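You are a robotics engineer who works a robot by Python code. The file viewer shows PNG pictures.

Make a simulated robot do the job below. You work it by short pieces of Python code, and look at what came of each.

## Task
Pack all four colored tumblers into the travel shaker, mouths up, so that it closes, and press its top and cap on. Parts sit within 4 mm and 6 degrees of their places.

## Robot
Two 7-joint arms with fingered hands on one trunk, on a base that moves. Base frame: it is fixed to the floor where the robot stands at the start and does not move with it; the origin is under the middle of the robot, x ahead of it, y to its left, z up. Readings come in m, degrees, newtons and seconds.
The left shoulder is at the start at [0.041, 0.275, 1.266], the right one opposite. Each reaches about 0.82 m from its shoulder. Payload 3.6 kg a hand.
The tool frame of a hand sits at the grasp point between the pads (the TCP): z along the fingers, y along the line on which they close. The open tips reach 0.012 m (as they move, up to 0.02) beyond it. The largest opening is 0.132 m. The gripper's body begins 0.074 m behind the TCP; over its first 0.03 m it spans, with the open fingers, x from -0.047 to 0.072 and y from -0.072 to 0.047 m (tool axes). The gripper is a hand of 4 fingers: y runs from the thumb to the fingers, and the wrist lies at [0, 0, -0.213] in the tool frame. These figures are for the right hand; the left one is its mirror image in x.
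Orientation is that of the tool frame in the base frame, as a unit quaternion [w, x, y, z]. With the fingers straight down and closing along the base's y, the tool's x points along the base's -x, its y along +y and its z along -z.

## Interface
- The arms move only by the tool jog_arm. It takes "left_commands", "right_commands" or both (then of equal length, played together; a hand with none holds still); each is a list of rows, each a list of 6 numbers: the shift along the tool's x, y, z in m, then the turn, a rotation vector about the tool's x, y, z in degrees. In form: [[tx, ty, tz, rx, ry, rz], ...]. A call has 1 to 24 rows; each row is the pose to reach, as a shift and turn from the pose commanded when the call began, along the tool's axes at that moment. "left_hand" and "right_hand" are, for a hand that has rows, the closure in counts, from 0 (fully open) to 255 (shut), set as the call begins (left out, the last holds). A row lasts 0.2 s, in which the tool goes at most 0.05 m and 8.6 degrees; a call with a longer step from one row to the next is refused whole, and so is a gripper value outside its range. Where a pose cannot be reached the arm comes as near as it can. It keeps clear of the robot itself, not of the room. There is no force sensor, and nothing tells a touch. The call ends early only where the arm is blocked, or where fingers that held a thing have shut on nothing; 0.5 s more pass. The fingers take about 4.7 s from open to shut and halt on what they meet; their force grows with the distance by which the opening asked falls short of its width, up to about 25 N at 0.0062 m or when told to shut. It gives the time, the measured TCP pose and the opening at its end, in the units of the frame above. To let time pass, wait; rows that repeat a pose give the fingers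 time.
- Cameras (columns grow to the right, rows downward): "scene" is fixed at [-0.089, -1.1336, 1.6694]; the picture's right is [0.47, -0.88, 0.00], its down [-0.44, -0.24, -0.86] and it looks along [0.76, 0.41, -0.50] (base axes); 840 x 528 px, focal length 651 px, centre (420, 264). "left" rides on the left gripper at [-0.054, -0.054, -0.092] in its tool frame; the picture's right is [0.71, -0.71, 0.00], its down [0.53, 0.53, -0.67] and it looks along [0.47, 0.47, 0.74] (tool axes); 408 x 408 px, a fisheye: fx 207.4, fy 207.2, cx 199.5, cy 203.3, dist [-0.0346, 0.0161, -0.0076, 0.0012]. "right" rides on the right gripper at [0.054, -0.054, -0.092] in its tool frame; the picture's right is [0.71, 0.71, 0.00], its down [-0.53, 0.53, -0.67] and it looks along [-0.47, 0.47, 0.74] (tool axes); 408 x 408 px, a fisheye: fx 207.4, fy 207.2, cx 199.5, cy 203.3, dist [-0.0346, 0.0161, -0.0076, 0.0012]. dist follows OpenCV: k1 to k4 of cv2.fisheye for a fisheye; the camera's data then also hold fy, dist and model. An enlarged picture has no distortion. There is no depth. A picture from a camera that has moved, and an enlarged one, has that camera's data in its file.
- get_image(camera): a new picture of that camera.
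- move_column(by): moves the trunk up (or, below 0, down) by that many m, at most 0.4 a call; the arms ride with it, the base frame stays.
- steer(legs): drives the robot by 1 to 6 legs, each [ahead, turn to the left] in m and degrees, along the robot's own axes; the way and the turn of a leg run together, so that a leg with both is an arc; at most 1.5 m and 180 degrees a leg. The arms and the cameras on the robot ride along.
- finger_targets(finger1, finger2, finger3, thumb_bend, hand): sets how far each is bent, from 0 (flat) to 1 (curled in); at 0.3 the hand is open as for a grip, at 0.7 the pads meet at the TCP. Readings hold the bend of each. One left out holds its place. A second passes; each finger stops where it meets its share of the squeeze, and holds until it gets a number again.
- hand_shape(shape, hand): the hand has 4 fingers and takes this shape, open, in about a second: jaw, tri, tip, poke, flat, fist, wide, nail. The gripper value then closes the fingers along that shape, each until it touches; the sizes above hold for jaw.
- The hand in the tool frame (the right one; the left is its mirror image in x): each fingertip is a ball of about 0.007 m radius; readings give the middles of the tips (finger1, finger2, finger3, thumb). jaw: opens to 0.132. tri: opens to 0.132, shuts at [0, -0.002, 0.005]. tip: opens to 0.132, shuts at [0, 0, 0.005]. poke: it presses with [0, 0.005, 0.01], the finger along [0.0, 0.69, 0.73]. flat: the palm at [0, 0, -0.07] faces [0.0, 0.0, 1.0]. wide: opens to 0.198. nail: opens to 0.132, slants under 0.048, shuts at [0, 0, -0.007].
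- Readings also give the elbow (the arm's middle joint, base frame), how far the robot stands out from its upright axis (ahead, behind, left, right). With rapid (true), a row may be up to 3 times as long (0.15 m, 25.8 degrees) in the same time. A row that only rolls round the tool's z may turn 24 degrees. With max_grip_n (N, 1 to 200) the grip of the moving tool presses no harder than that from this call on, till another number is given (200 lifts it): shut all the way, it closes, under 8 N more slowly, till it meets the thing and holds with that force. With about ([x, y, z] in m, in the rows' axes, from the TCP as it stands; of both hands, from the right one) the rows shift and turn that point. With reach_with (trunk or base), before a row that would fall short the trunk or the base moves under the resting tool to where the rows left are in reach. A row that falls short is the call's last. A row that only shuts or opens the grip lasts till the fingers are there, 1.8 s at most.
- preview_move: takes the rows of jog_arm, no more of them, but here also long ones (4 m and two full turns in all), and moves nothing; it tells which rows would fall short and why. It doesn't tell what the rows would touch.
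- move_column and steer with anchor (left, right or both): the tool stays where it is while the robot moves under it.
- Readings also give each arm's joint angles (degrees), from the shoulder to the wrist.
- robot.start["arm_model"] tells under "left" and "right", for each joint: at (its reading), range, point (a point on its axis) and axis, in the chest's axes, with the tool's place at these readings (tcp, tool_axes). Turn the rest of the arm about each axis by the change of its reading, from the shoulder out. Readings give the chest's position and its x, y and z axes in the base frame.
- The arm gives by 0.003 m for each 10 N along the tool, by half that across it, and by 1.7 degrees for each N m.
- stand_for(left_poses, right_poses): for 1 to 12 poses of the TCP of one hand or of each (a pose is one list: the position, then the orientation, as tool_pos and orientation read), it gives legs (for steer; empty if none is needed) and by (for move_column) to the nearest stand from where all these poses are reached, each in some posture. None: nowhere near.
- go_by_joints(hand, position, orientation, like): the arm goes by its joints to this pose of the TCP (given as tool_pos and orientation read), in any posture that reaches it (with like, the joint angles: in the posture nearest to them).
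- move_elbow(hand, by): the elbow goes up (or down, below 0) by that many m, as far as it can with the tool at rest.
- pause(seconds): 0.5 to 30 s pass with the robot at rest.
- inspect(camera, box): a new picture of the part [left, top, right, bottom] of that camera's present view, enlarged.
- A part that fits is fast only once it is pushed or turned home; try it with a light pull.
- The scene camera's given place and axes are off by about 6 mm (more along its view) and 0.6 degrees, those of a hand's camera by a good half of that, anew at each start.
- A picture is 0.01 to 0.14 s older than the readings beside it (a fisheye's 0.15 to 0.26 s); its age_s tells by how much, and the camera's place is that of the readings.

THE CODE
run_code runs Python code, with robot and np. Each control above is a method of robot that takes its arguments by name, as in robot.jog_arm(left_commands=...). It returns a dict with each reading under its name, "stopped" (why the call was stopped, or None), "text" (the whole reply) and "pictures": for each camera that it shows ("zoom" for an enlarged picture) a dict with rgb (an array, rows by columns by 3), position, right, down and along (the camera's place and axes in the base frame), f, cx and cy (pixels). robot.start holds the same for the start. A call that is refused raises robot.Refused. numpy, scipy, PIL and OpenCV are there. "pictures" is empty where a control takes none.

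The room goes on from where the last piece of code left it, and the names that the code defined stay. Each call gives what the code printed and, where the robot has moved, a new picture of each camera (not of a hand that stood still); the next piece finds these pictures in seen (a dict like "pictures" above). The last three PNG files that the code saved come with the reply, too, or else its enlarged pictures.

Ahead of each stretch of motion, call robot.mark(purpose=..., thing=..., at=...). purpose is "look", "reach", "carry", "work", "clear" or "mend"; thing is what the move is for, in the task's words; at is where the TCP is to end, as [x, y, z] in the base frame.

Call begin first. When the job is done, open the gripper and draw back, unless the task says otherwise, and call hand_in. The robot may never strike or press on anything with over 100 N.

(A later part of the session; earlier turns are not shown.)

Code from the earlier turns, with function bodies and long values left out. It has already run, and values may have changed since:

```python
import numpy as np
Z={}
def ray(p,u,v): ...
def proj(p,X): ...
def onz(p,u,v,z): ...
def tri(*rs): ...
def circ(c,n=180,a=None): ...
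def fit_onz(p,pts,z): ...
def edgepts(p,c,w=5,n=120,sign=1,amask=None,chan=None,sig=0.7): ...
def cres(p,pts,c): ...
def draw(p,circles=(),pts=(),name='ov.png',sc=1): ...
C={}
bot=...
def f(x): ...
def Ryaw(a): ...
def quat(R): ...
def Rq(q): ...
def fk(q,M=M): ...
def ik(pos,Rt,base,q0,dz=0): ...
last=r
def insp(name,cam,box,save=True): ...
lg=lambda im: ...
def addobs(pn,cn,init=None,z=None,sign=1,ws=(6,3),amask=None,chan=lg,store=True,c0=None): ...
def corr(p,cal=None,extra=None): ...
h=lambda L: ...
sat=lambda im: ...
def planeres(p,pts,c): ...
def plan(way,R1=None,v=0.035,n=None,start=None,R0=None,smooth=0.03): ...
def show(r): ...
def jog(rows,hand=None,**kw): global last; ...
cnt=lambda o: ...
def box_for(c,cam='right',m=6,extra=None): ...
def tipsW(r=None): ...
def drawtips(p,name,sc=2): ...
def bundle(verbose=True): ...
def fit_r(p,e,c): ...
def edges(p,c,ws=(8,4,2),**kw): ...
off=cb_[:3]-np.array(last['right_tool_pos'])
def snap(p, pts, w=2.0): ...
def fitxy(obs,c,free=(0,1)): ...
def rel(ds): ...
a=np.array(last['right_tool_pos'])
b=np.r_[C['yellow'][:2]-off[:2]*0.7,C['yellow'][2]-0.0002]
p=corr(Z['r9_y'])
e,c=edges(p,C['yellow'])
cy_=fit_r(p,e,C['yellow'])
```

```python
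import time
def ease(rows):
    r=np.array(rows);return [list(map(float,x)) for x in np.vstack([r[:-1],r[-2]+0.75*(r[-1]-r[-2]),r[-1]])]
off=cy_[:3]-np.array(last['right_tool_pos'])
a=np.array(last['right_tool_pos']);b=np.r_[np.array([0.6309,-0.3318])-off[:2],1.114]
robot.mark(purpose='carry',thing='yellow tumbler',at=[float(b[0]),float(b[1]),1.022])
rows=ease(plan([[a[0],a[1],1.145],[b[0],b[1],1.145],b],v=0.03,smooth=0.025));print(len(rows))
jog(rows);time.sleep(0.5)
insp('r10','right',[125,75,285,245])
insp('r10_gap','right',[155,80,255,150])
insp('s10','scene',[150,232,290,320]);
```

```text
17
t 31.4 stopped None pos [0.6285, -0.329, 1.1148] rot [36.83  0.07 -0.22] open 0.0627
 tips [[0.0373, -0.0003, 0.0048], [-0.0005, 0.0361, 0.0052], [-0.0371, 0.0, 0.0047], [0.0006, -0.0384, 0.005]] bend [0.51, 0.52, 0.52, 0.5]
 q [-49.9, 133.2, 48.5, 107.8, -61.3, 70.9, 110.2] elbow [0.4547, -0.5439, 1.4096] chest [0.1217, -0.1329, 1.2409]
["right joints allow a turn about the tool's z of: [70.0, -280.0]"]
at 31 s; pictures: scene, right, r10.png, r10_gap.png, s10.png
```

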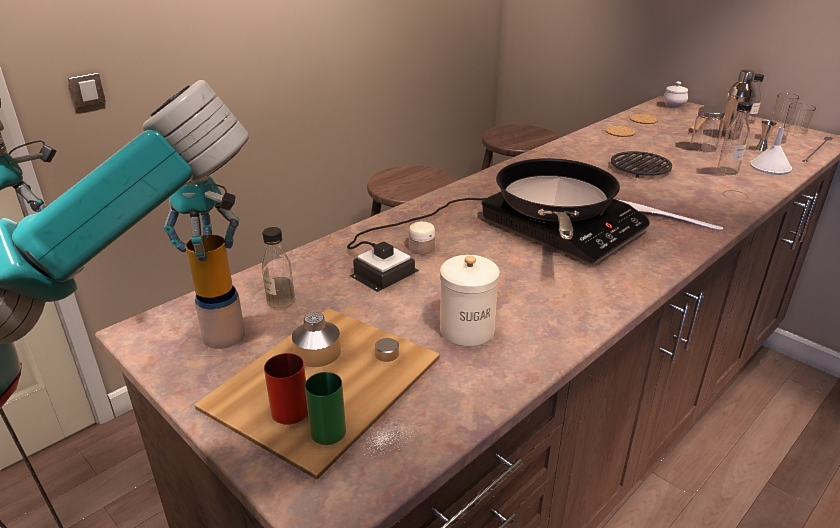

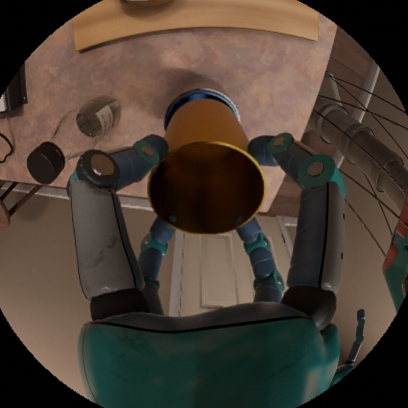

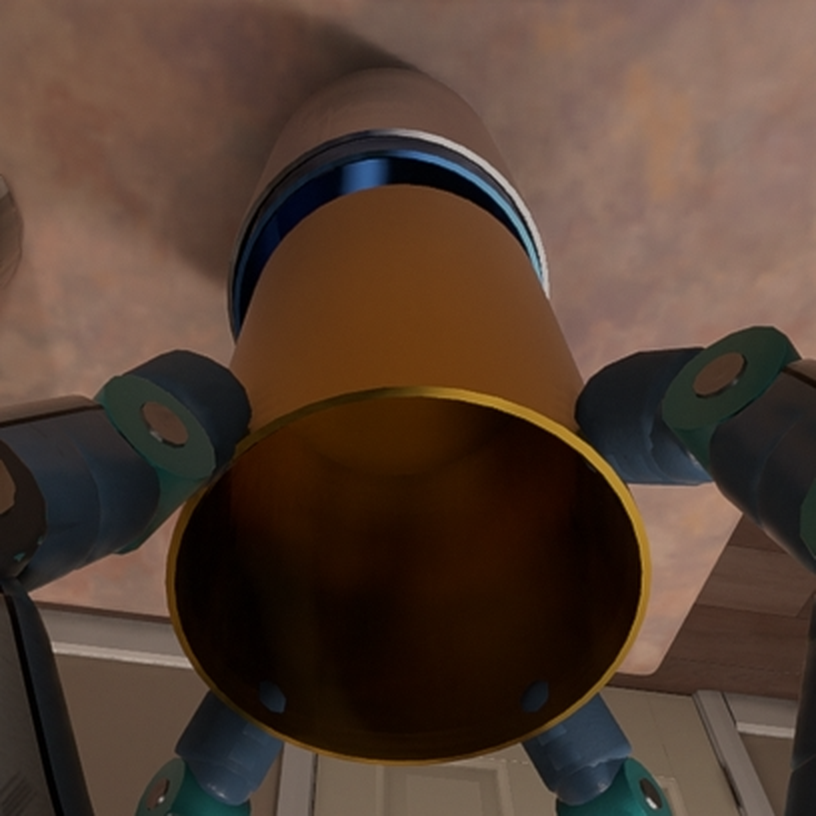

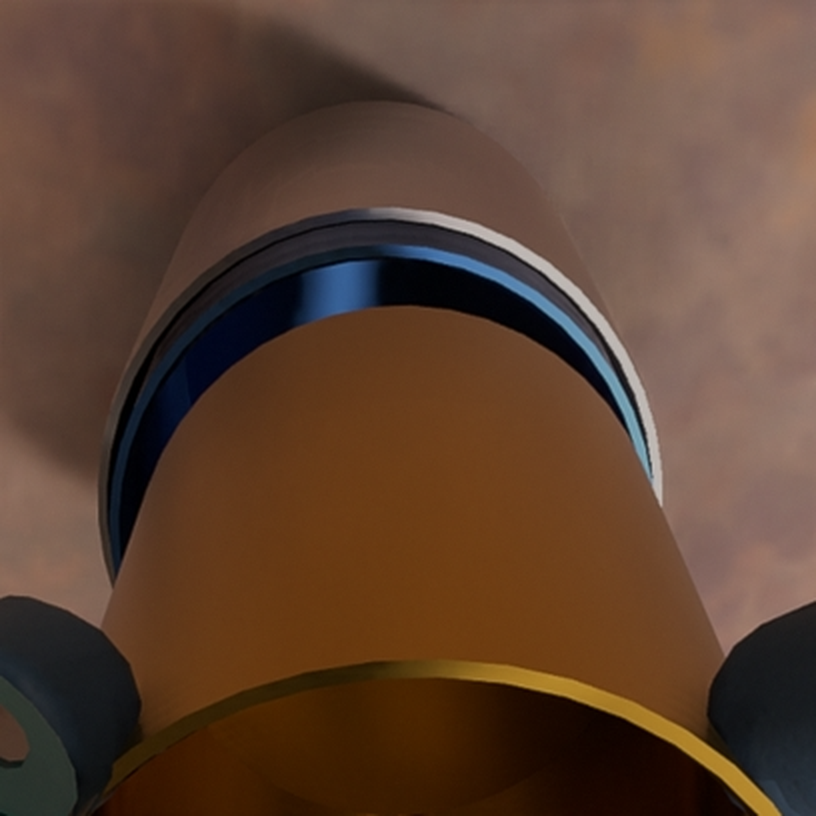

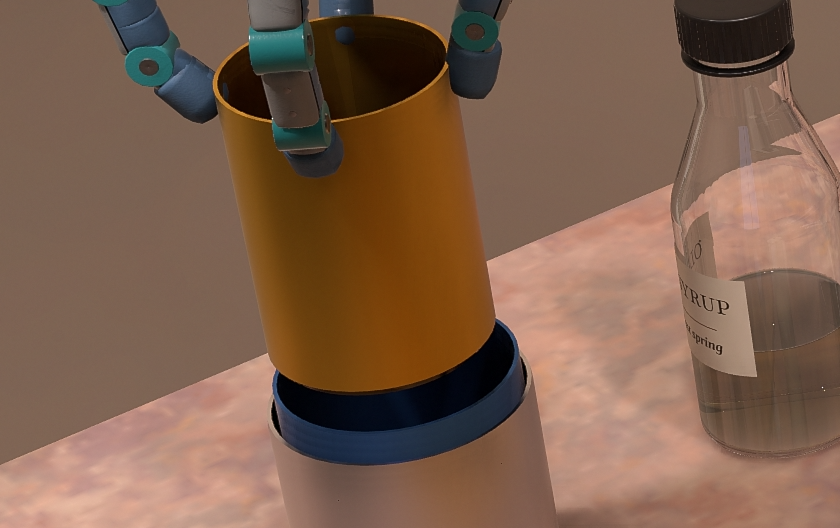

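```python
def align(pn,pg,psn,tgt_h,bot_h,tgt_s,bot_s,ctgt,rin,Hh):
    p=corr(Z[pg]);ps=corr(Z[psn]);p2=corr(Z[pn])
    es=snap(p,h(tgt_h),1.5);eb=snap(p,h(bot_h),1.5);ss=snap(ps,tgt_s,1.5);sb=snap(ps,bot_s,1.5)
    e,c=edges(p2,np.r_[np.array(last['right_tool_pos'])+off,rin]);rim=fit_r(p2,e,np.r_[c[:3],rin]);print('rim',rim.round(4))
    cb0=np.r_[rim[:2],rim[2]-Hh,rin+0.0012]
    t1,b1=fitxy([(p,es)],ctgt),fitxy([(p,eb)],cb0)
    print('hand: tgt',t1[0].round(4),t1[1],'bottom',b1[0].round(4),b1[1],'d',((t1[0]-b1[0])[:3]*1000).round(1))
    t2,b2=fitxy([(p,es),(ps,ss)],ctgt,(0,1,2)),fitxy([(p,eb),(ps,sb)],cb0,(0,1,2))
    print('both: tgt',t2[0].round(4),t2[1],'bottom',b2[0].round(4),b2[1],'d',((t2[0]-b2[0])[:3]*1000).round(1))
    t3,b3=fitxy([(ps,ss)],t2[0]),fitxy([(ps,sb)],b2[0])
    print('scene: d',((t3[0]-b3[0])[:3]*1000).round(1))
    draw(ps,[rim,t2[0],b2[0]],[ss,sb],name='a.png',sc=2)
    return (t2[0]-b2[0])[:3]
d=align('r10','r10_gap','s10',[(121,520),(135,440),(170,372),(230,311),(300,273),(385,258),(460,269),(530,305),(590,368),(625,425)],
 [(175,425),(220,375),(280,333),(340,310),(395,305),(460,313),(520,334),(575,374),(610,412)],
 [(280,390),(305,419),(360,431),(430,422),(485,395),(512,360),(508,335)],[(275,366),(300,383),(350,391),(410,381),(460,360),(490,332)],np.array([0.631,-0.3315,1.010,0.0355]),0.0323,0.0925)
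```

```text
rim [ 0.6289 -0.3312  1.1149  0.0323]
hand: tgt [ 0.6302 -0.3315  1.01    0.0355] 0.1 bottom [ 0.6285 -0.331   1.0224  0.0335] 0.04 d [  1.7  -0.5 -12.4]
both: tgt [ 0.6304 -0.3317  1.0106  0.0355] 0.22 bottom [ 0.6284 -0.3315  1.0248  0.0335] 0.03 d [  1.9  -0.2 -14.2]
scene: d [  2.3  -0.6 -14.2]
at 31 s; pictures: a.png
```

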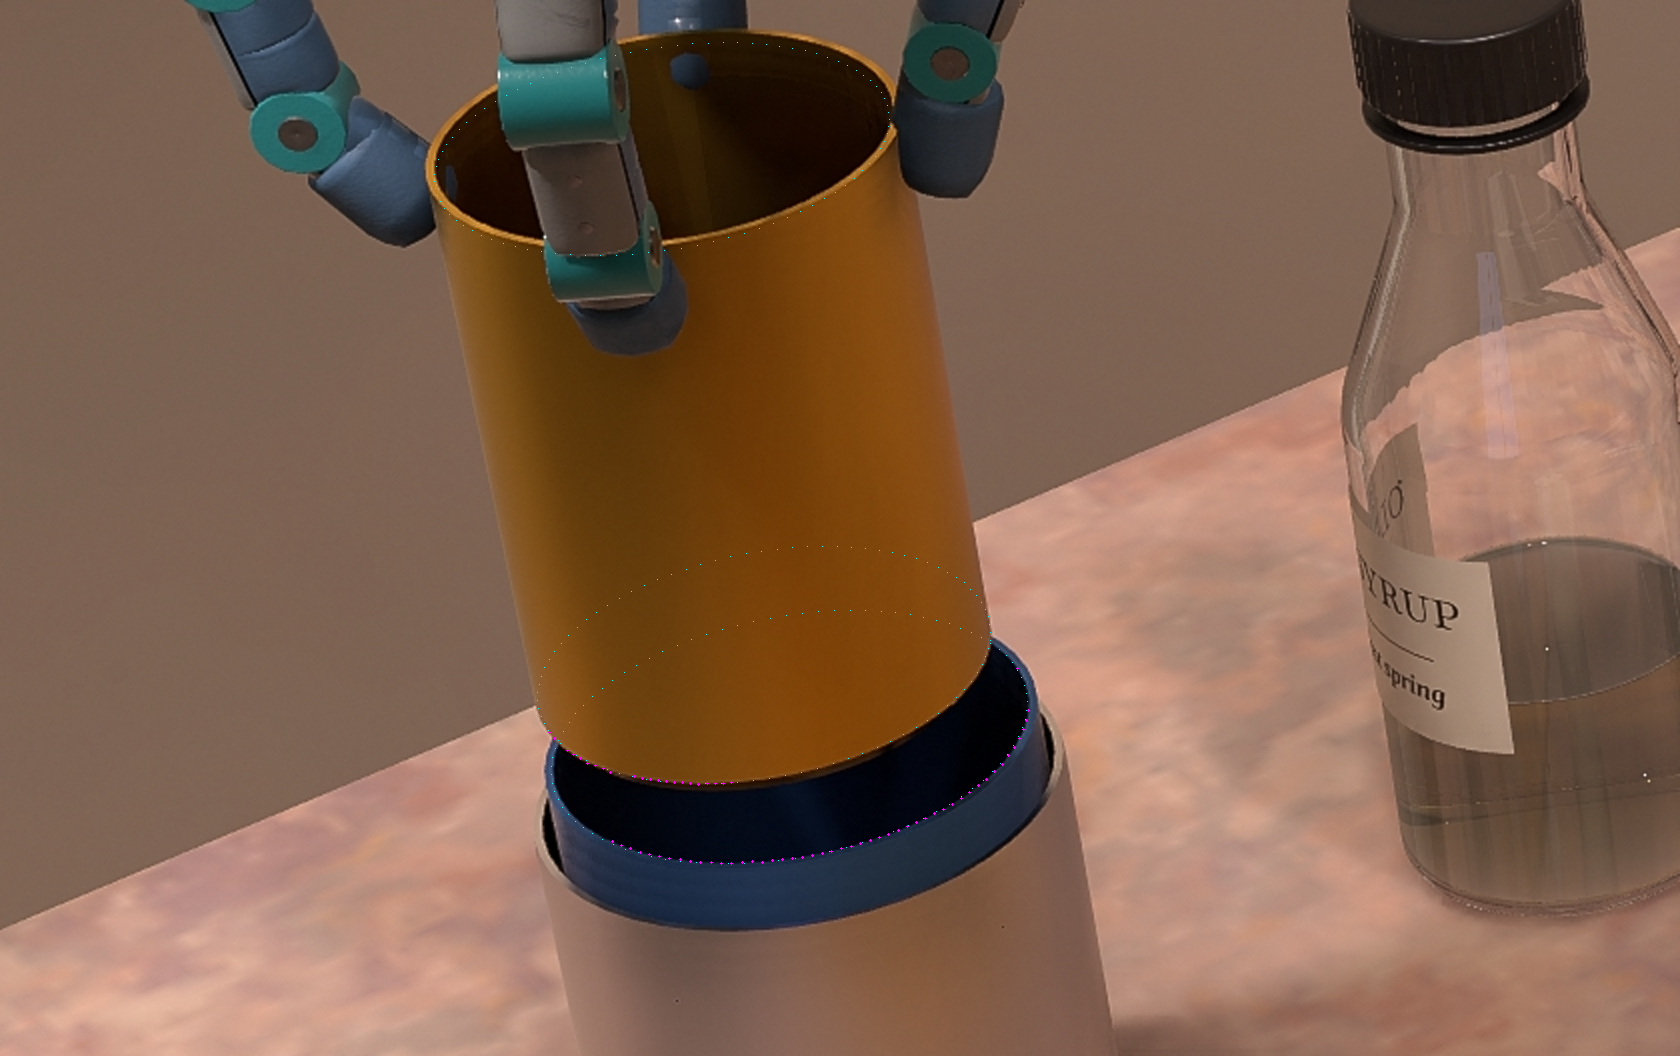

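```python
jog(rel([[0.0019,-0.0003,-z] for z in (0.002,0.005,0.009,0.013,0.018,0.025,0.035,0.047,0.059,0.07,0.079,0.086,0.09,0.0912)]))
insp('s11','scene',[150,262,290,350]);
```

```text
t 34.5 stopped None pos [0.6304, -0.3285, 1.0226] rot [36.83  0.14 -0.07] open 0.0627
 tips [[0.0373, -0.0003, 0.0048], [-0.0005, 0.0361, 0.0052], [-0.0371, 0.0, 0.0047], [0.0006, -0.0384, 0.005]] bend [0.51, 0.52, 0.52, 0.5]
 q [-58.7, 139.8, 41.1, 108.9, -65.1, 53.6, 111.5] elbow [0.4821, -0.5185, 1.3956] chest [0.1218, -0.1332, 1.2403]
["right joints allow a turn about the tool's z of: [60.0, -280.0]"]
at 34 s; pictures: scene, right, s11.png
```

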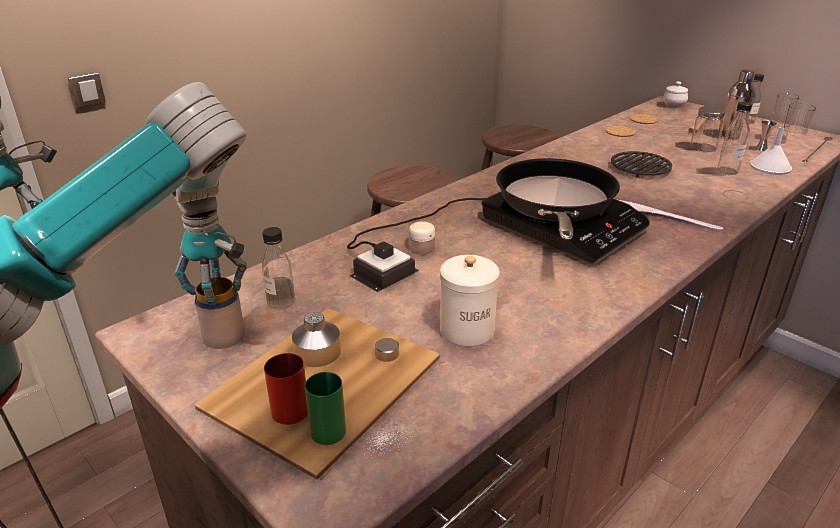

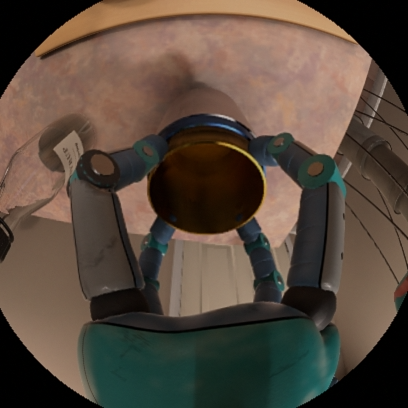

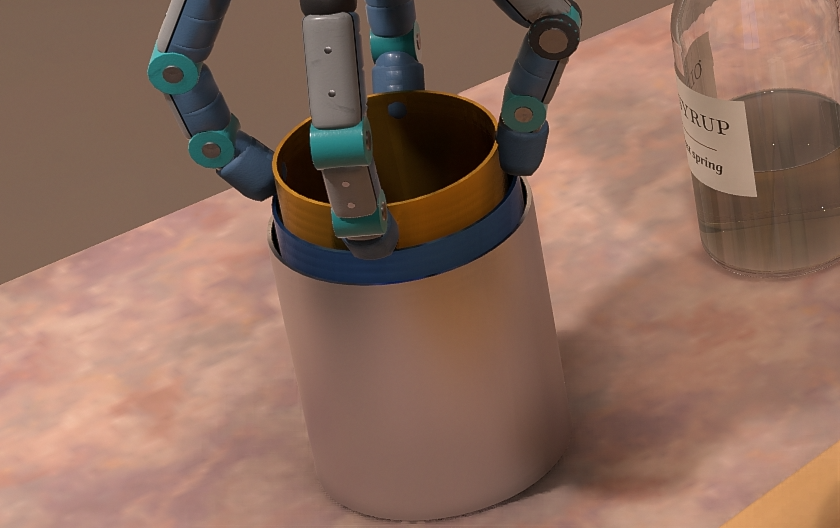

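```python
robot.mark(purpose='clear',thing='yellow tumbler',at=[0.63,-0.329,1.024])
jog(rel([[0,0,0],[0,0,0.0005],[0,0,0.002]]),cnt(0.088))
insp('s12','scene',[150,262,290,350])
assert last['right_opening']>0.076
a=np.array(last['right_tool_pos']);b=np.r_[C['red'][:2]-[0.0006,-0.0012],C['red'][2]-0.0005]
robot.mark(purpose='reach',thing='red tumbler',at=[float(x) for x in b])
jog(ease(plan([[a[0],a[1],1.068],[b[0],b[1],1.068],b],v=0.032,smooth=0.02)))
insp('r13','right',[125,85,285,245])
p=corr(Z['r13']);e,c=edges(p,C['red']);cr_=fit_r(p,e,C['red']);print('red',cr_.round(4),(cr_[:3]-last['right_tool_pos']).round(4))
```

```text
t 36.2 stopped None pos [0.6299, -0.3292, 1.025] rot [36.83  0.14 -0.07] open 0.0862
 tips [[0.0494, -0.0007, 0.0054], [0.0, 0.0496, 0.0049], [-0.0513, -0.0005, 0.0052], [-0.0002, -0.0505, 0.0044]] bend [0.43, 0.44, 0.43, 0.45]
 q [-58.3, 139.8, 41.1, 109.0, -64.9, 54.0, 111.5] elbow [0.4827, -0.518, 1.3997] chest [0.1217, -0.1331, 1.2403]
["right joints allow a turn about the tool's z of: [60.0, -280.0]"]
t 39.6 stopped None pos [0.5153, -0.5806, 1.0199] rot [36.83  0.14 -0.07] open 0.0862
 tips [[0.0509, 0.0005, 0.0052], [0.0, 0.0496, 0.0049], [-0.0513, -0.0005, 0.0052], [-0.0002, -0.0505, 0.0044]] bend [0.43, 0.43, 0.43, 0.45]
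 q [-50.6, 71.4, 50.0, 123.5, -94.5, 94.9, 83.2] elbow [0.2504, -0.7001, 1.2122] chest [0.1214, -0.1333, 1.2375]
["right joints allow a turn about the tool's z of: [90.0, -250.0]"]
red [ 0.5134 -0.5829  1.0187  0.0293] [-0.0019 -0.0023 -0.0012]
at 40 s; pictures: scene, right, s12.png, r13.png
```

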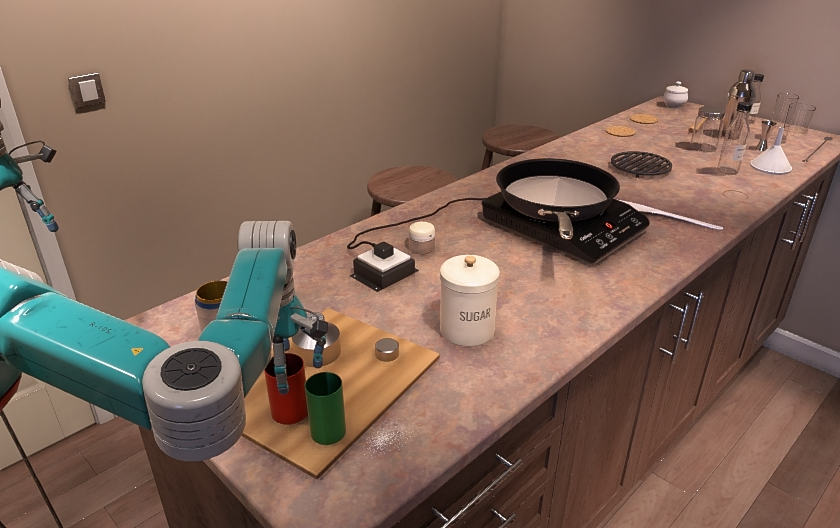

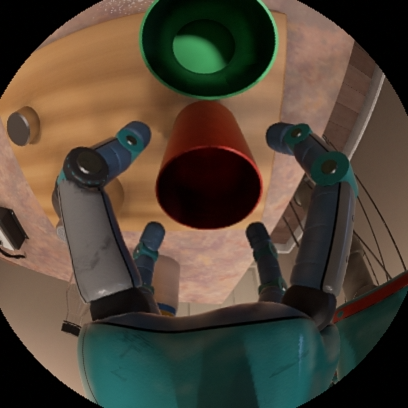

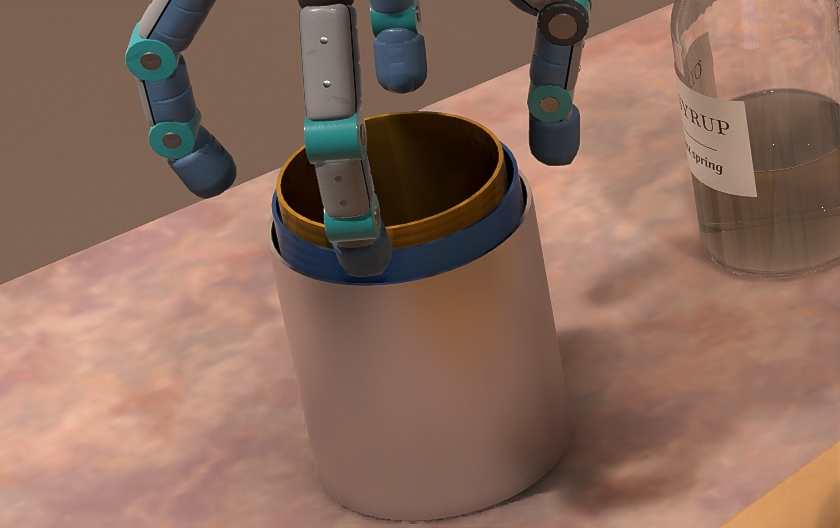

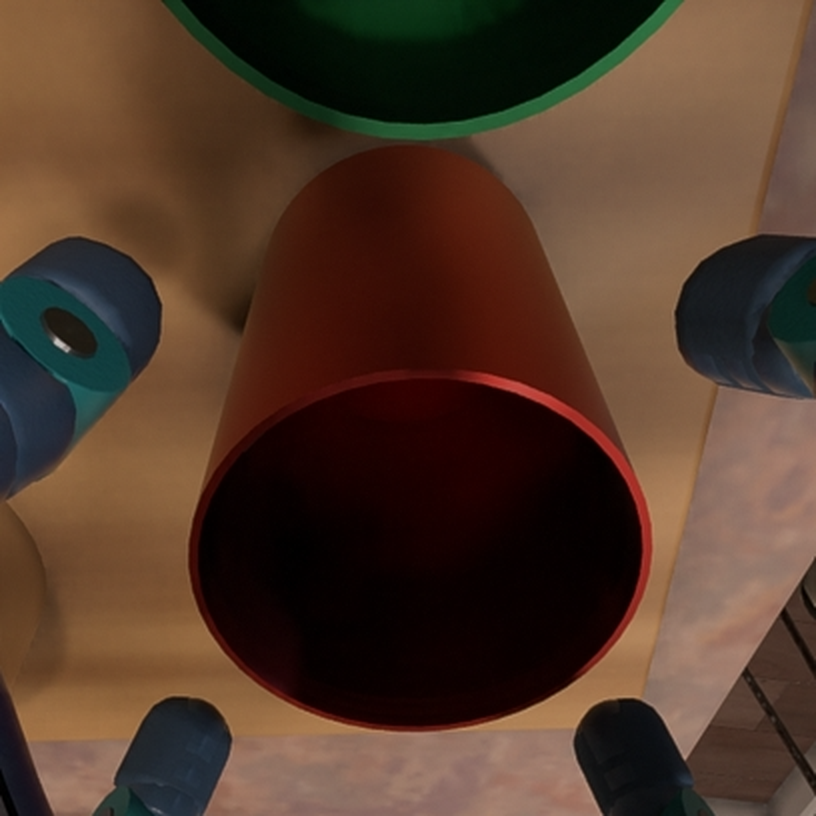

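```python
p=corr(Z['s12']);c=fit_onz(p,[(281,188),(410,113),(500,158),(420,221)],1.016)[0]
e,c=edges(p,c,ws=(3,2),amask=lambda u,v:not 300<u<390);cyi=fitxy([(p,e)],np.r_[0.6305,-0.3317,1.016,0.0323],(0,2))[0];print('yellow in',c.round(4),cyi.round(4))
jog(rel([[-0.002,-0.0012,-0.001]]*4),255,max_grip_n=12)
insp('r14','right',[125,85,285,245],False)
p=corr(Z['r14']);e,c=edges(p,C['red']);cr_=fit_r(p,e,C['red']);off=cr_[:3]-last['right_tool_pos'];print('red',cr_.round(4),off.round(4))
assert 0.052<last['right_opening']<0.0595 and abs(off[2])<0.003
a=np.array(last['right_tool_pos']);b=np.r_[np.array([0.6312,-0.3318])-off[:2],cyi[2]+0.105]
robot.mark(purpose='carry',thing='red tumbler',at=[float(b[0]),float(b[1]),1.029])
rows=ease(plan([[a[0],a[1],1.15],[b[0],b[1],1.15],b],v=0.03,smooth=0.025));print(len(rows))
jog(rows);time.sleep(0.5)
insp('r15','right',[125,75,285,245])
insp('r15_gap','right',[155,80,255,150])
insp('s15','scene',[150,228,290,316]);
```

```text
yellow in [ 0.6313 -0.33    1.016   0.0324] [ 0.6298 -0.3317  1.0174  0.0323]
t 40.8 stopped None pos [0.5108, -0.5817, 1.019] rot [36.72  0.11  0.04] open 0.0592
 tips [[0.0365, 0.0, 0.0047], [-0.0005, 0.0369, 0.0057], [-0.0379, 0.0002, 0.0045], [0.0003, -0.0364, 0.0047]] bend [0.52, 0.52, 0.52, 0.52]
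 q [-51.4, 71.0, 49.6, 123.8, -95.0, 93.9, 83.0] elbow [0.2467, -0.7016, 1.2142] chest [0.1228, -0.1331, 1.2404]
["right joints allow a turn about the tool's z of: [90.0, -250.0]"]
red [ 0.5127 -0.5834  1.02    0.0293] [ 0.0019 -0.0017  0.001 ]
20
t 45.2 stopped None pos [0.6292, -0.3303, 1.1214] rot [36.98  0.15 -0.07] open 0.0567
 tips [[0.0342, -0.0005, 0.0053], [-0.0002, 0.0355, 0.0054], [-0.0349, 0.0002, 0.0045], [0.0, -0.034, 0.005]] bend [0.53, 0.53, 0.53, 0.53]
 q [-49.5, 132.8, 49.4, 107.3, -61.0, 72.4, 109.9] elbow [0.4533, -0.5515, 1.4106] chest [0.1232, -0.1329, 1.2402]
["right joints allow a turn about the tool's z of: [70.0, -280.0]"]
at 45 s; pictures: scene, right, r15.png, r15_gap.png, s15.png
```

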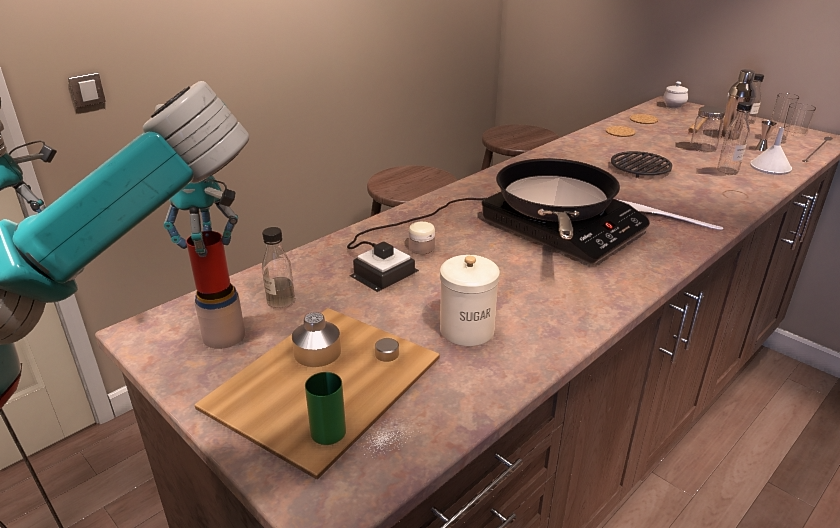

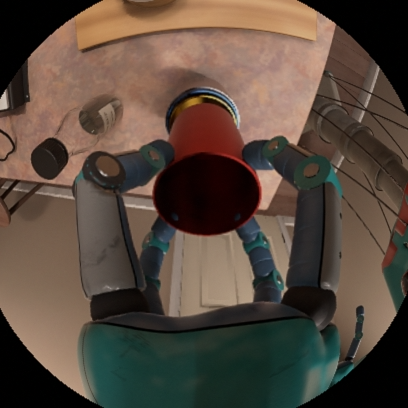

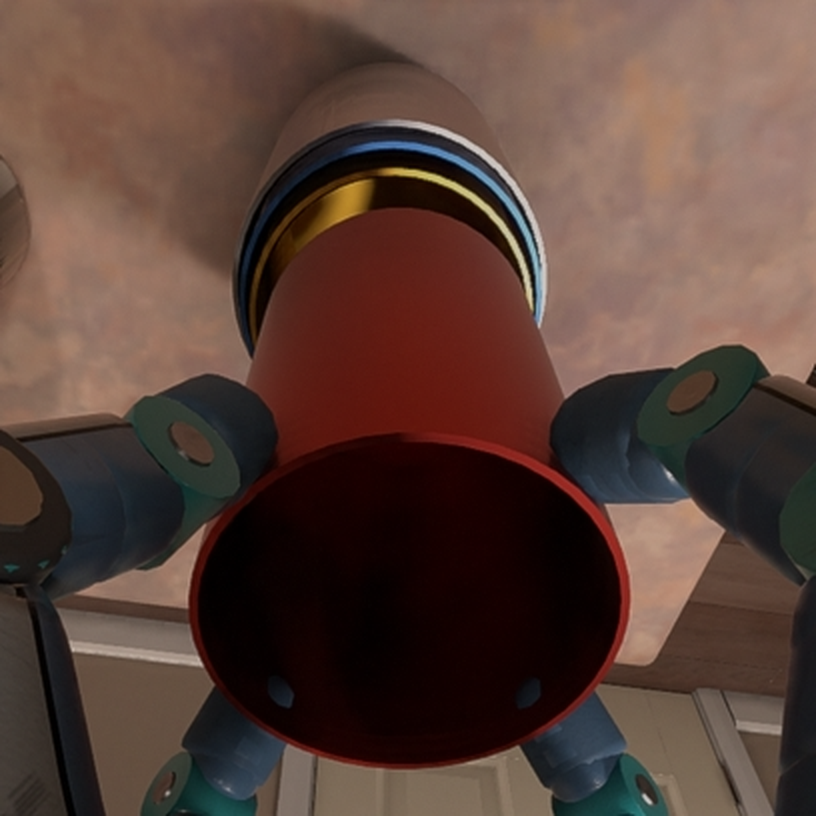

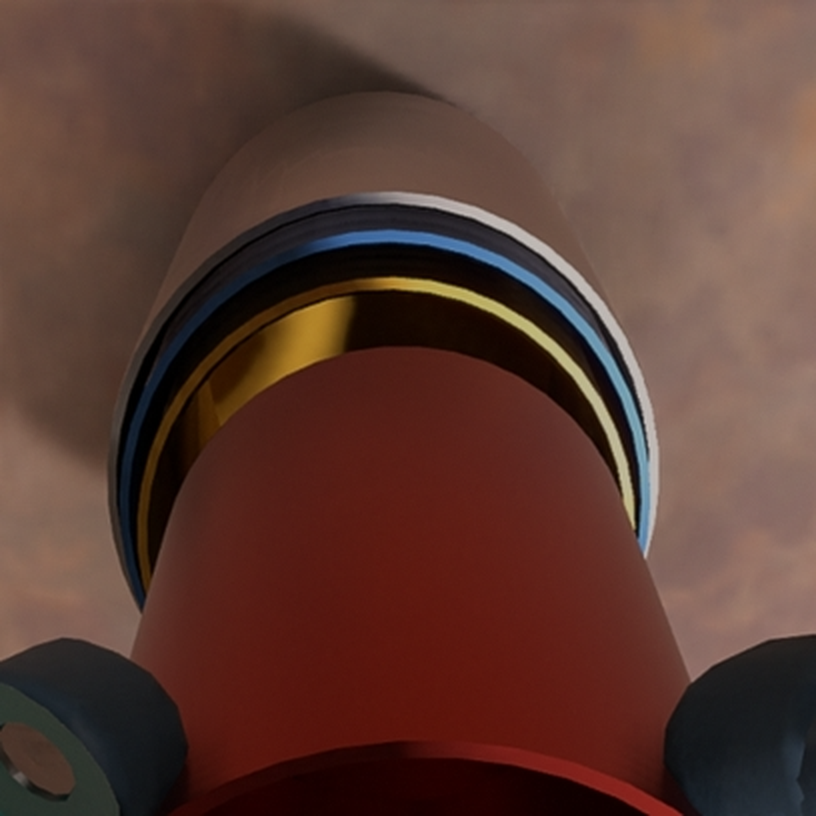

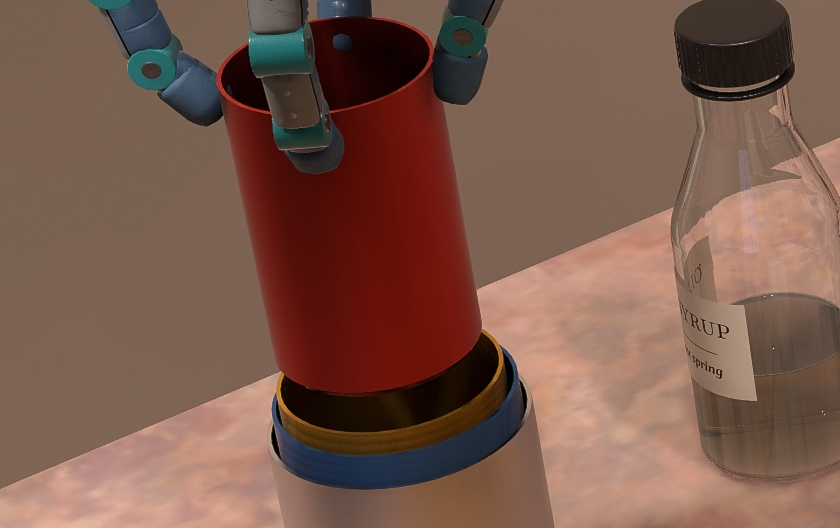

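```python
d=align('r15','r15_gap','s15',[(149,540),(153,480),(178,415),(225,357),(300,308),(385,290),(460,302),(525,340),(580,400),(615,470)],
 [(190,468),(225,424),(280,380),(340,354),(400,346),(460,354),(520,381),(570,419),(600,455)],
 [(282,395),(305,421),(355,432),(420,425),(475,400),(500,365),(494,341)],[(282,370),(305,385),(350,392),(400,384),(450,364),(477,338)],cyi,0.0293,0.094)
```

```text
rim [ 0.6307 -0.3307  1.1233  0.0293]
hand: tgt [ 0.6312 -0.3325  1.0174  0.0323] 0.11 bottom [ 0.6303 -0.331   1.0293  0.0305] 0.03 d [  0.9  -1.5 -11.9]
both: tgt [ 0.6312 -0.3323  1.0168  0.0323] 0.22 bottom [ 0.6303 -0.3311  1.0297  0.0305] 0.04 d [  0.9  -1.3 -13. ]
scene: d [  0.7  -1.4 -13. ]
at 45 s; pictures: a.png
```

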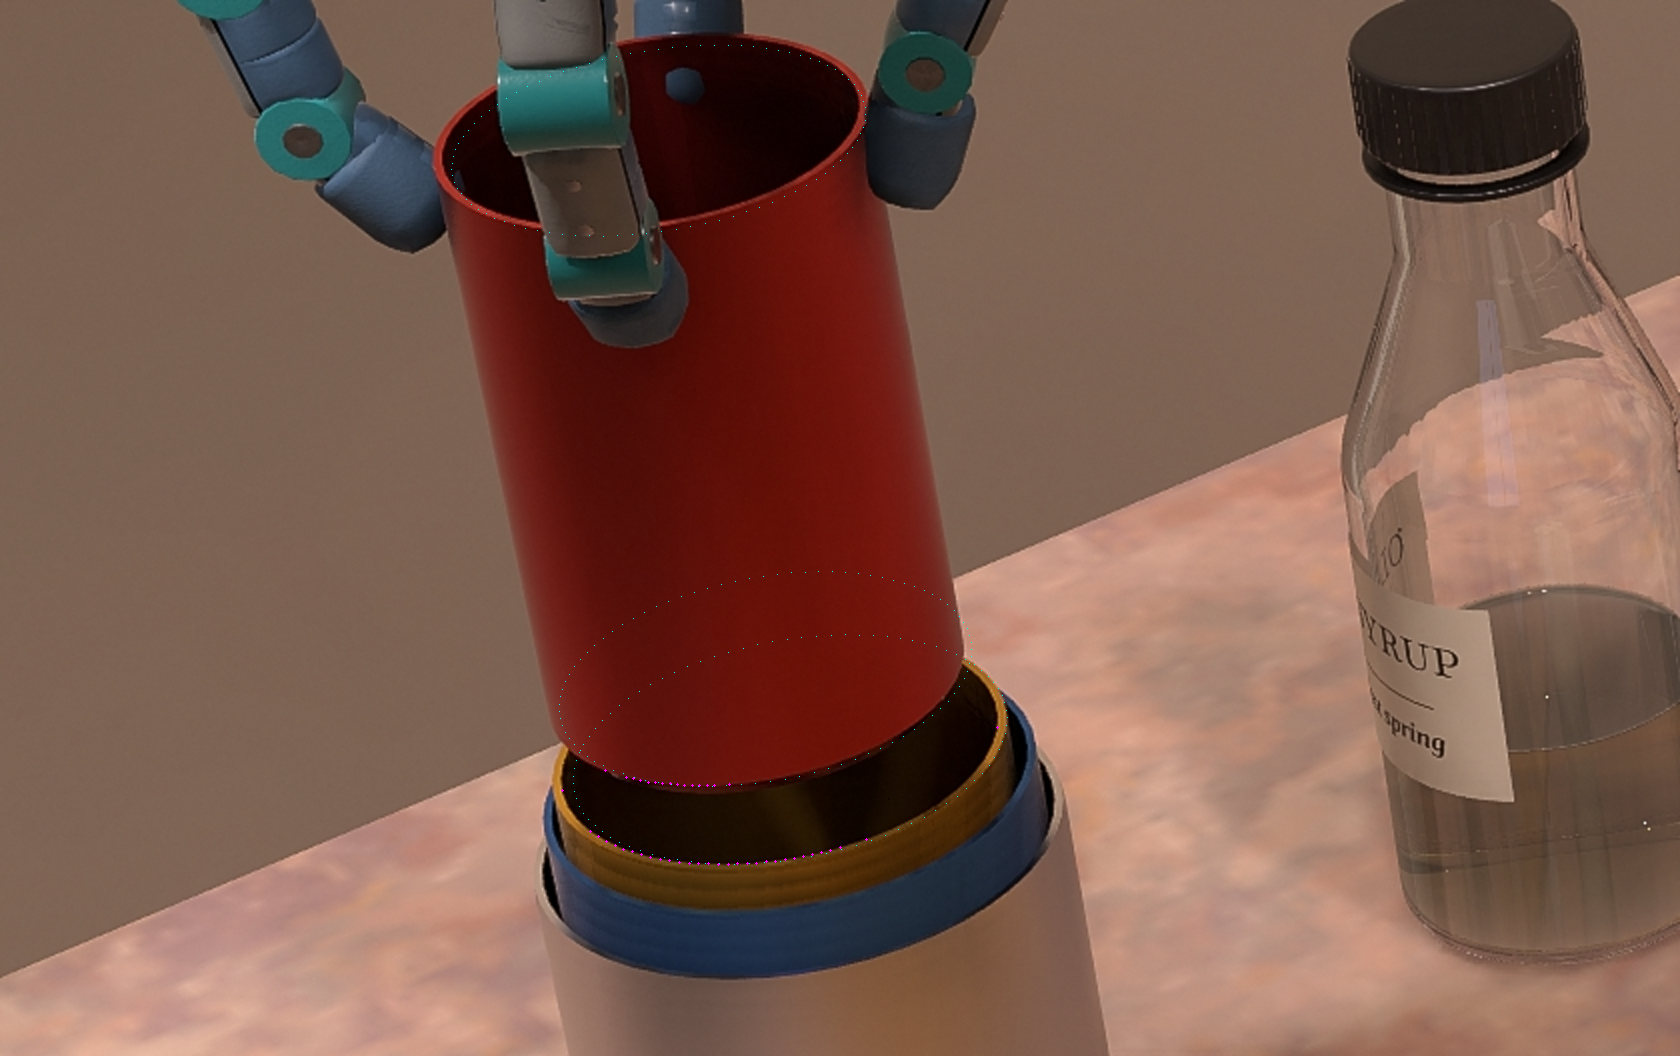

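```python
jog(rel([[0.0009,-0.0014,-z] for z in (0.002,0.005,0.009,0.013,0.018,0.025,0.035,0.047,0.059,0.07,0.079,0.086,0.09,0.0915)]))
insp('s16','scene',[150,258,290,346]);
```

```text
t 48.2 stopped None pos [0.6295, -0.3306, 1.0291] rot [36.98  0.15 -0.07] open 0.0567
 tips [[0.0342, -0.0005, 0.0053], [-0.0002, 0.0355, 0.0054], [-0.0349, 0.0002, 0.0045], [0.0, -0.034, 0.005]] bend [0.53, 0.53, 0.53, 0.53]
 q [-58.0, 138.8, 41.6, 109.1, -65.1, 55.1, 111.2] elbow [0.4767, -0.5243, 1.3986] chest [0.1221, -0.1332, 1.2395]
["right joints allow a turn about the tool's z of: [60.0, -280.0]"]
at 48 s; pictures: scene, right, s16.png
```

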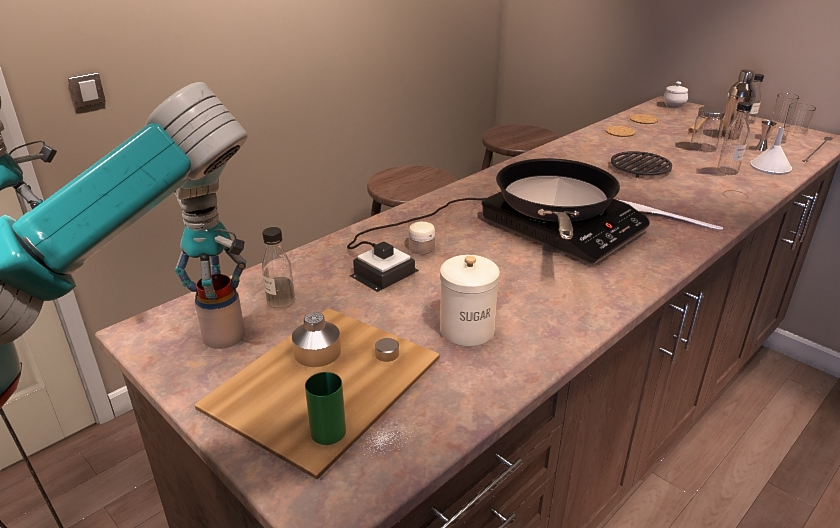

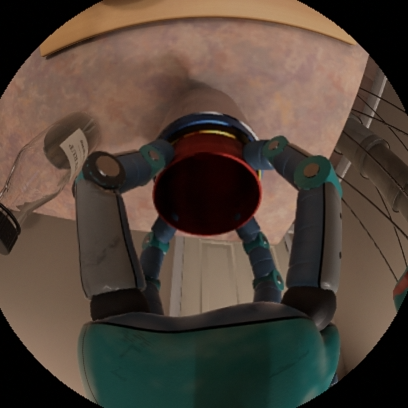

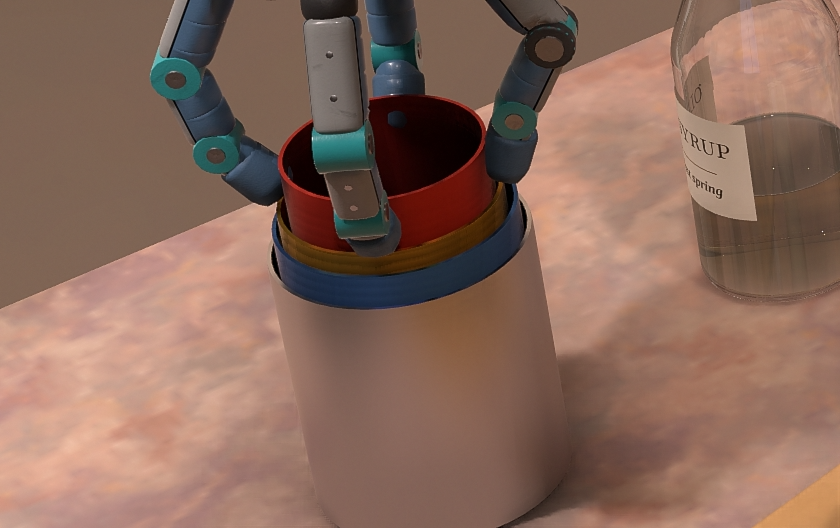

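```python
robot.mark(purpose='clear',thing='red tumbler',at=[0.63,-0.331,1.03])
jog(rel([[0,0,-0.0005],[0,0,0.0],[0,0,0.002]]),cnt(0.082))
insp('s17','scene',[150,258,290,346])
assert last['right_opening']>0.07
a=np.array(last['right_tool_pos']);b=np.r_[C['green'][:2]-[0.001,-0.0005],C['green'][2]-0.0005]
robot.mark(purpose='reach',thing='green tumbler',at=[float(x) for x in b])
jog(ease(plan([[a[0],a[1],1.073],[b[0],b[1],1.073],b],v=0.034,smooth=0.02)))
insp('r18','right',[125,85,285,245])
p=corr(Z['r18']);e,c=edges(p,C['green']);cg_=fit_r(p,e,C['green']);print('green',cg_.round(4),(cg_[:3]-last['right_tool_pos']).round(4))
```

```text
t 50.1 stopped None pos [0.6306, -0.3303, 1.032] rot [36.98  0.15 -0.07] open 0.0804
 tips [[0.0468, -0.0006, 0.0053], [-0.0004, 0.0473, 0.006], [-0.0469, -0.0005, 0.0042], [-0.0004, -0.0468, 0.0054]] bend [0.46, 0.45, 0.46, 0.45]
 q [-57.7, 138.7, 41.6, 109.2, -64.9, 55.3, 111.2] elbow [0.4767, -0.5243, 1.3986] chest [0.122, -0.1331, 1.2395]
["right joints allow a turn about the tool's z of: [60.0, -280.0]"]
t 54.3 stopped None pos [0.5021, -0.6636, 1.0234] rot [36.73  0.07  0.14] open 0.0805
 tips [[0.0468, -0.0006, 0.0053], [-0.0004, 0.0473, 0.006], [-0.0469, -0.0005, 0.0042], [-0.0004, -0.0468, 0.0054]] bend [0.46, 0.45, 0.46, 0.45]
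 q [-53.3, 64.5, 56.0, 112.9, -97.1, 98.0, 65.6] elbow [0.2159, -0.6976, 1.2007] chest [0.1213, -0.1339, 1.2399]
["right joints allow a turn about the tool's z of: [110.0, -230.0]"]
green [ 0.5026 -0.6637  1.0238  0.0265] [ 0.0005 -0.0001  0.0004]
at 54 s; pictures: scene, right, s17.png, r18.png
```

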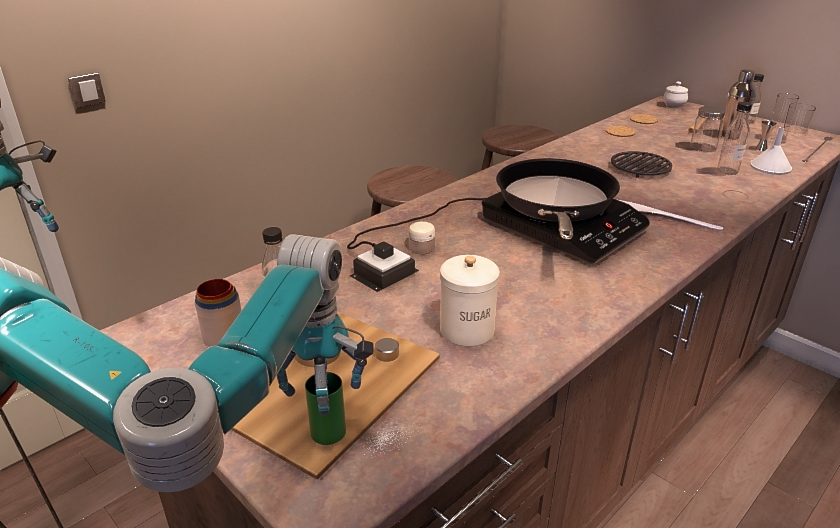

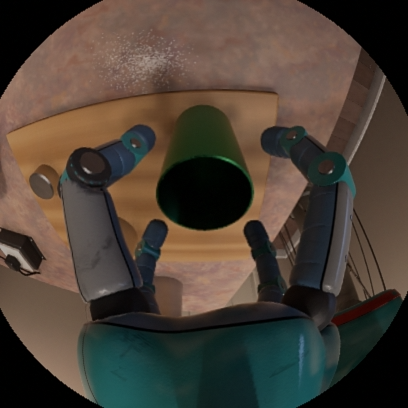

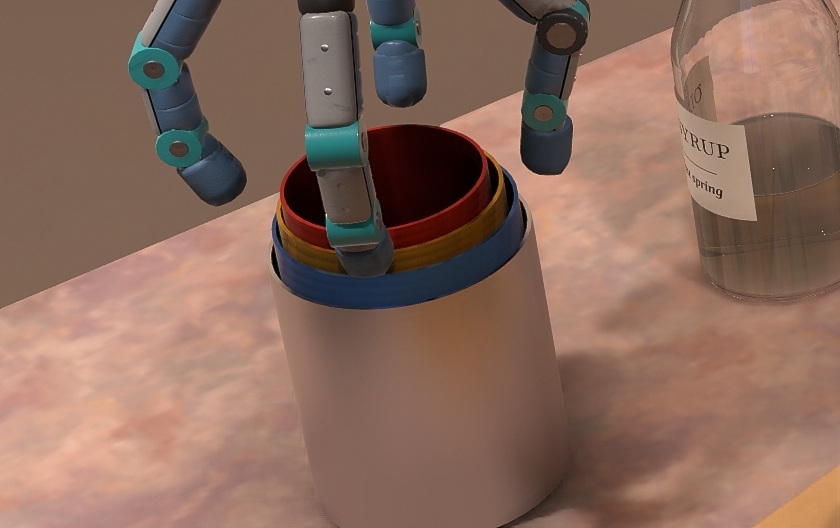

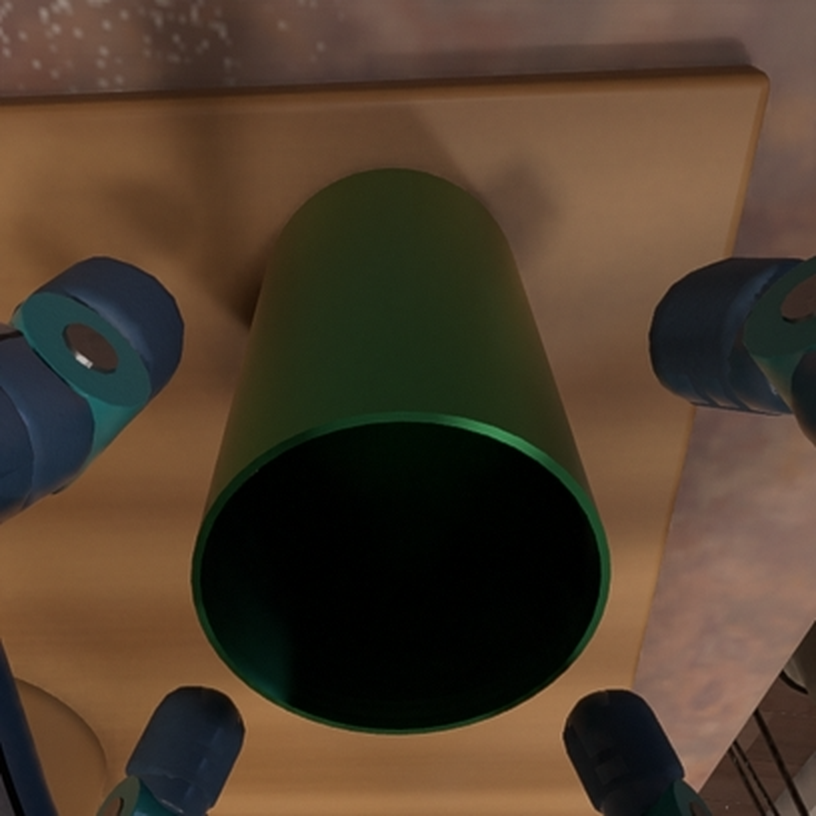

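```python
insp('s18','scene',[150,258,290,346],False)
p=corr(Z['s18']);c=fit_onz(p,[(284,192),(405,126),(485,165),(420,221)],1.023)[0]
e,c=edges(p,c,ws=(3,2));cri=fitxy([(p,e)],np.r_[0.6305,-0.3317,1.023,0.0293],(0,2))[0];print('red in',c.round(4),cri.round(4))
jog([[0]*6],255,max_grip_n=12)
insp('r19','right',[125,85,285,245],False)
p=corr(Z['r19']);e,c=edges(p,C['green']);cg_=fit_r(p,e,C['green']);off=cg_[:3]-last['right_tool_pos'];print('green',cg_.round(4),off.round(4))
assert 0.046<last['right_opening']<0.054 and abs(off[2])<0.003
a=np.array(last['right_tool_pos']);b=np.r_[np.array([0.631,-0.332])-off[:2],cri[2]+0.107]
robot.mark(purpose='carry',thing='green tumbler',at=[float(b[0]),float(b[1]),1.036])
rows=ease(plan([[a[0],a[1],1.10],[0.58,-0.47,1.158],[b[0],b[1],1.158],b],v=0.033,smooth=0.03));print(len(rows))
jog(rows);time.sleep(0.5)
insp('r20','right',[125,75,285,245])
insp('r20_gap','right',[155,80,255,150])
insp('s20','scene',[150,224,290,312]);
```

```text
red in [ 0.6297 -0.3304  1.023   0.0293] [ 0.6285 -0.3317  1.024   0.0293]
t 56.0 stopped None pos [0.5021, -0.6636, 1.0231] rot [36.94  0.14 -0.07] open 0.0511
 tips [[0.0305, -0.0003, 0.0054], [0.0003, 0.032, 0.0054], [-0.0323, 0.0001, 0.0039], [0.0, -0.0305, 0.0056]] bend [0.55, 0.55, 0.55, 0.55]
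 q [-53.3, 64.5, 56.0, 112.9, -97.1, 97.9, 65.6] elbow [0.2159, -0.6976, 1.2007] chest [0.1214, -0.1339, 1.2399]
["right joints allow a turn about the tool's z of: [110.0, -230.0]"]
green [ 0.5017 -0.6625  1.0237  0.0265] [-0.0004  0.0011  0.0006]
20
t 60.1 stopped None pos [0.6314, -0.3335, 1.1309] rot [36.94  0.14 -0.07] open 0.0508
 tips [[0.0305, -0.0003, 0.0054], [0.0003, 0.032, 0.0054], [-0.0323, 0.0001, 0.0039], [0.0, -0.0305, 0.0056]] bend [0.55, 0.55, 0.55, 0.55]
 q [-50.1, 131.8, 51.6, 106.3, -61.1, 74.8, 109.4] elbow [0.4525, -0.5516, 1.4047] chest [0.1218, -0.1336, 1.2399]
["right joints allow a turn about the tool's z of: [70.0, -280.0]"]
at 60 s; pictures: scene, right, r20.png, r20_gap.png, s20.png
```

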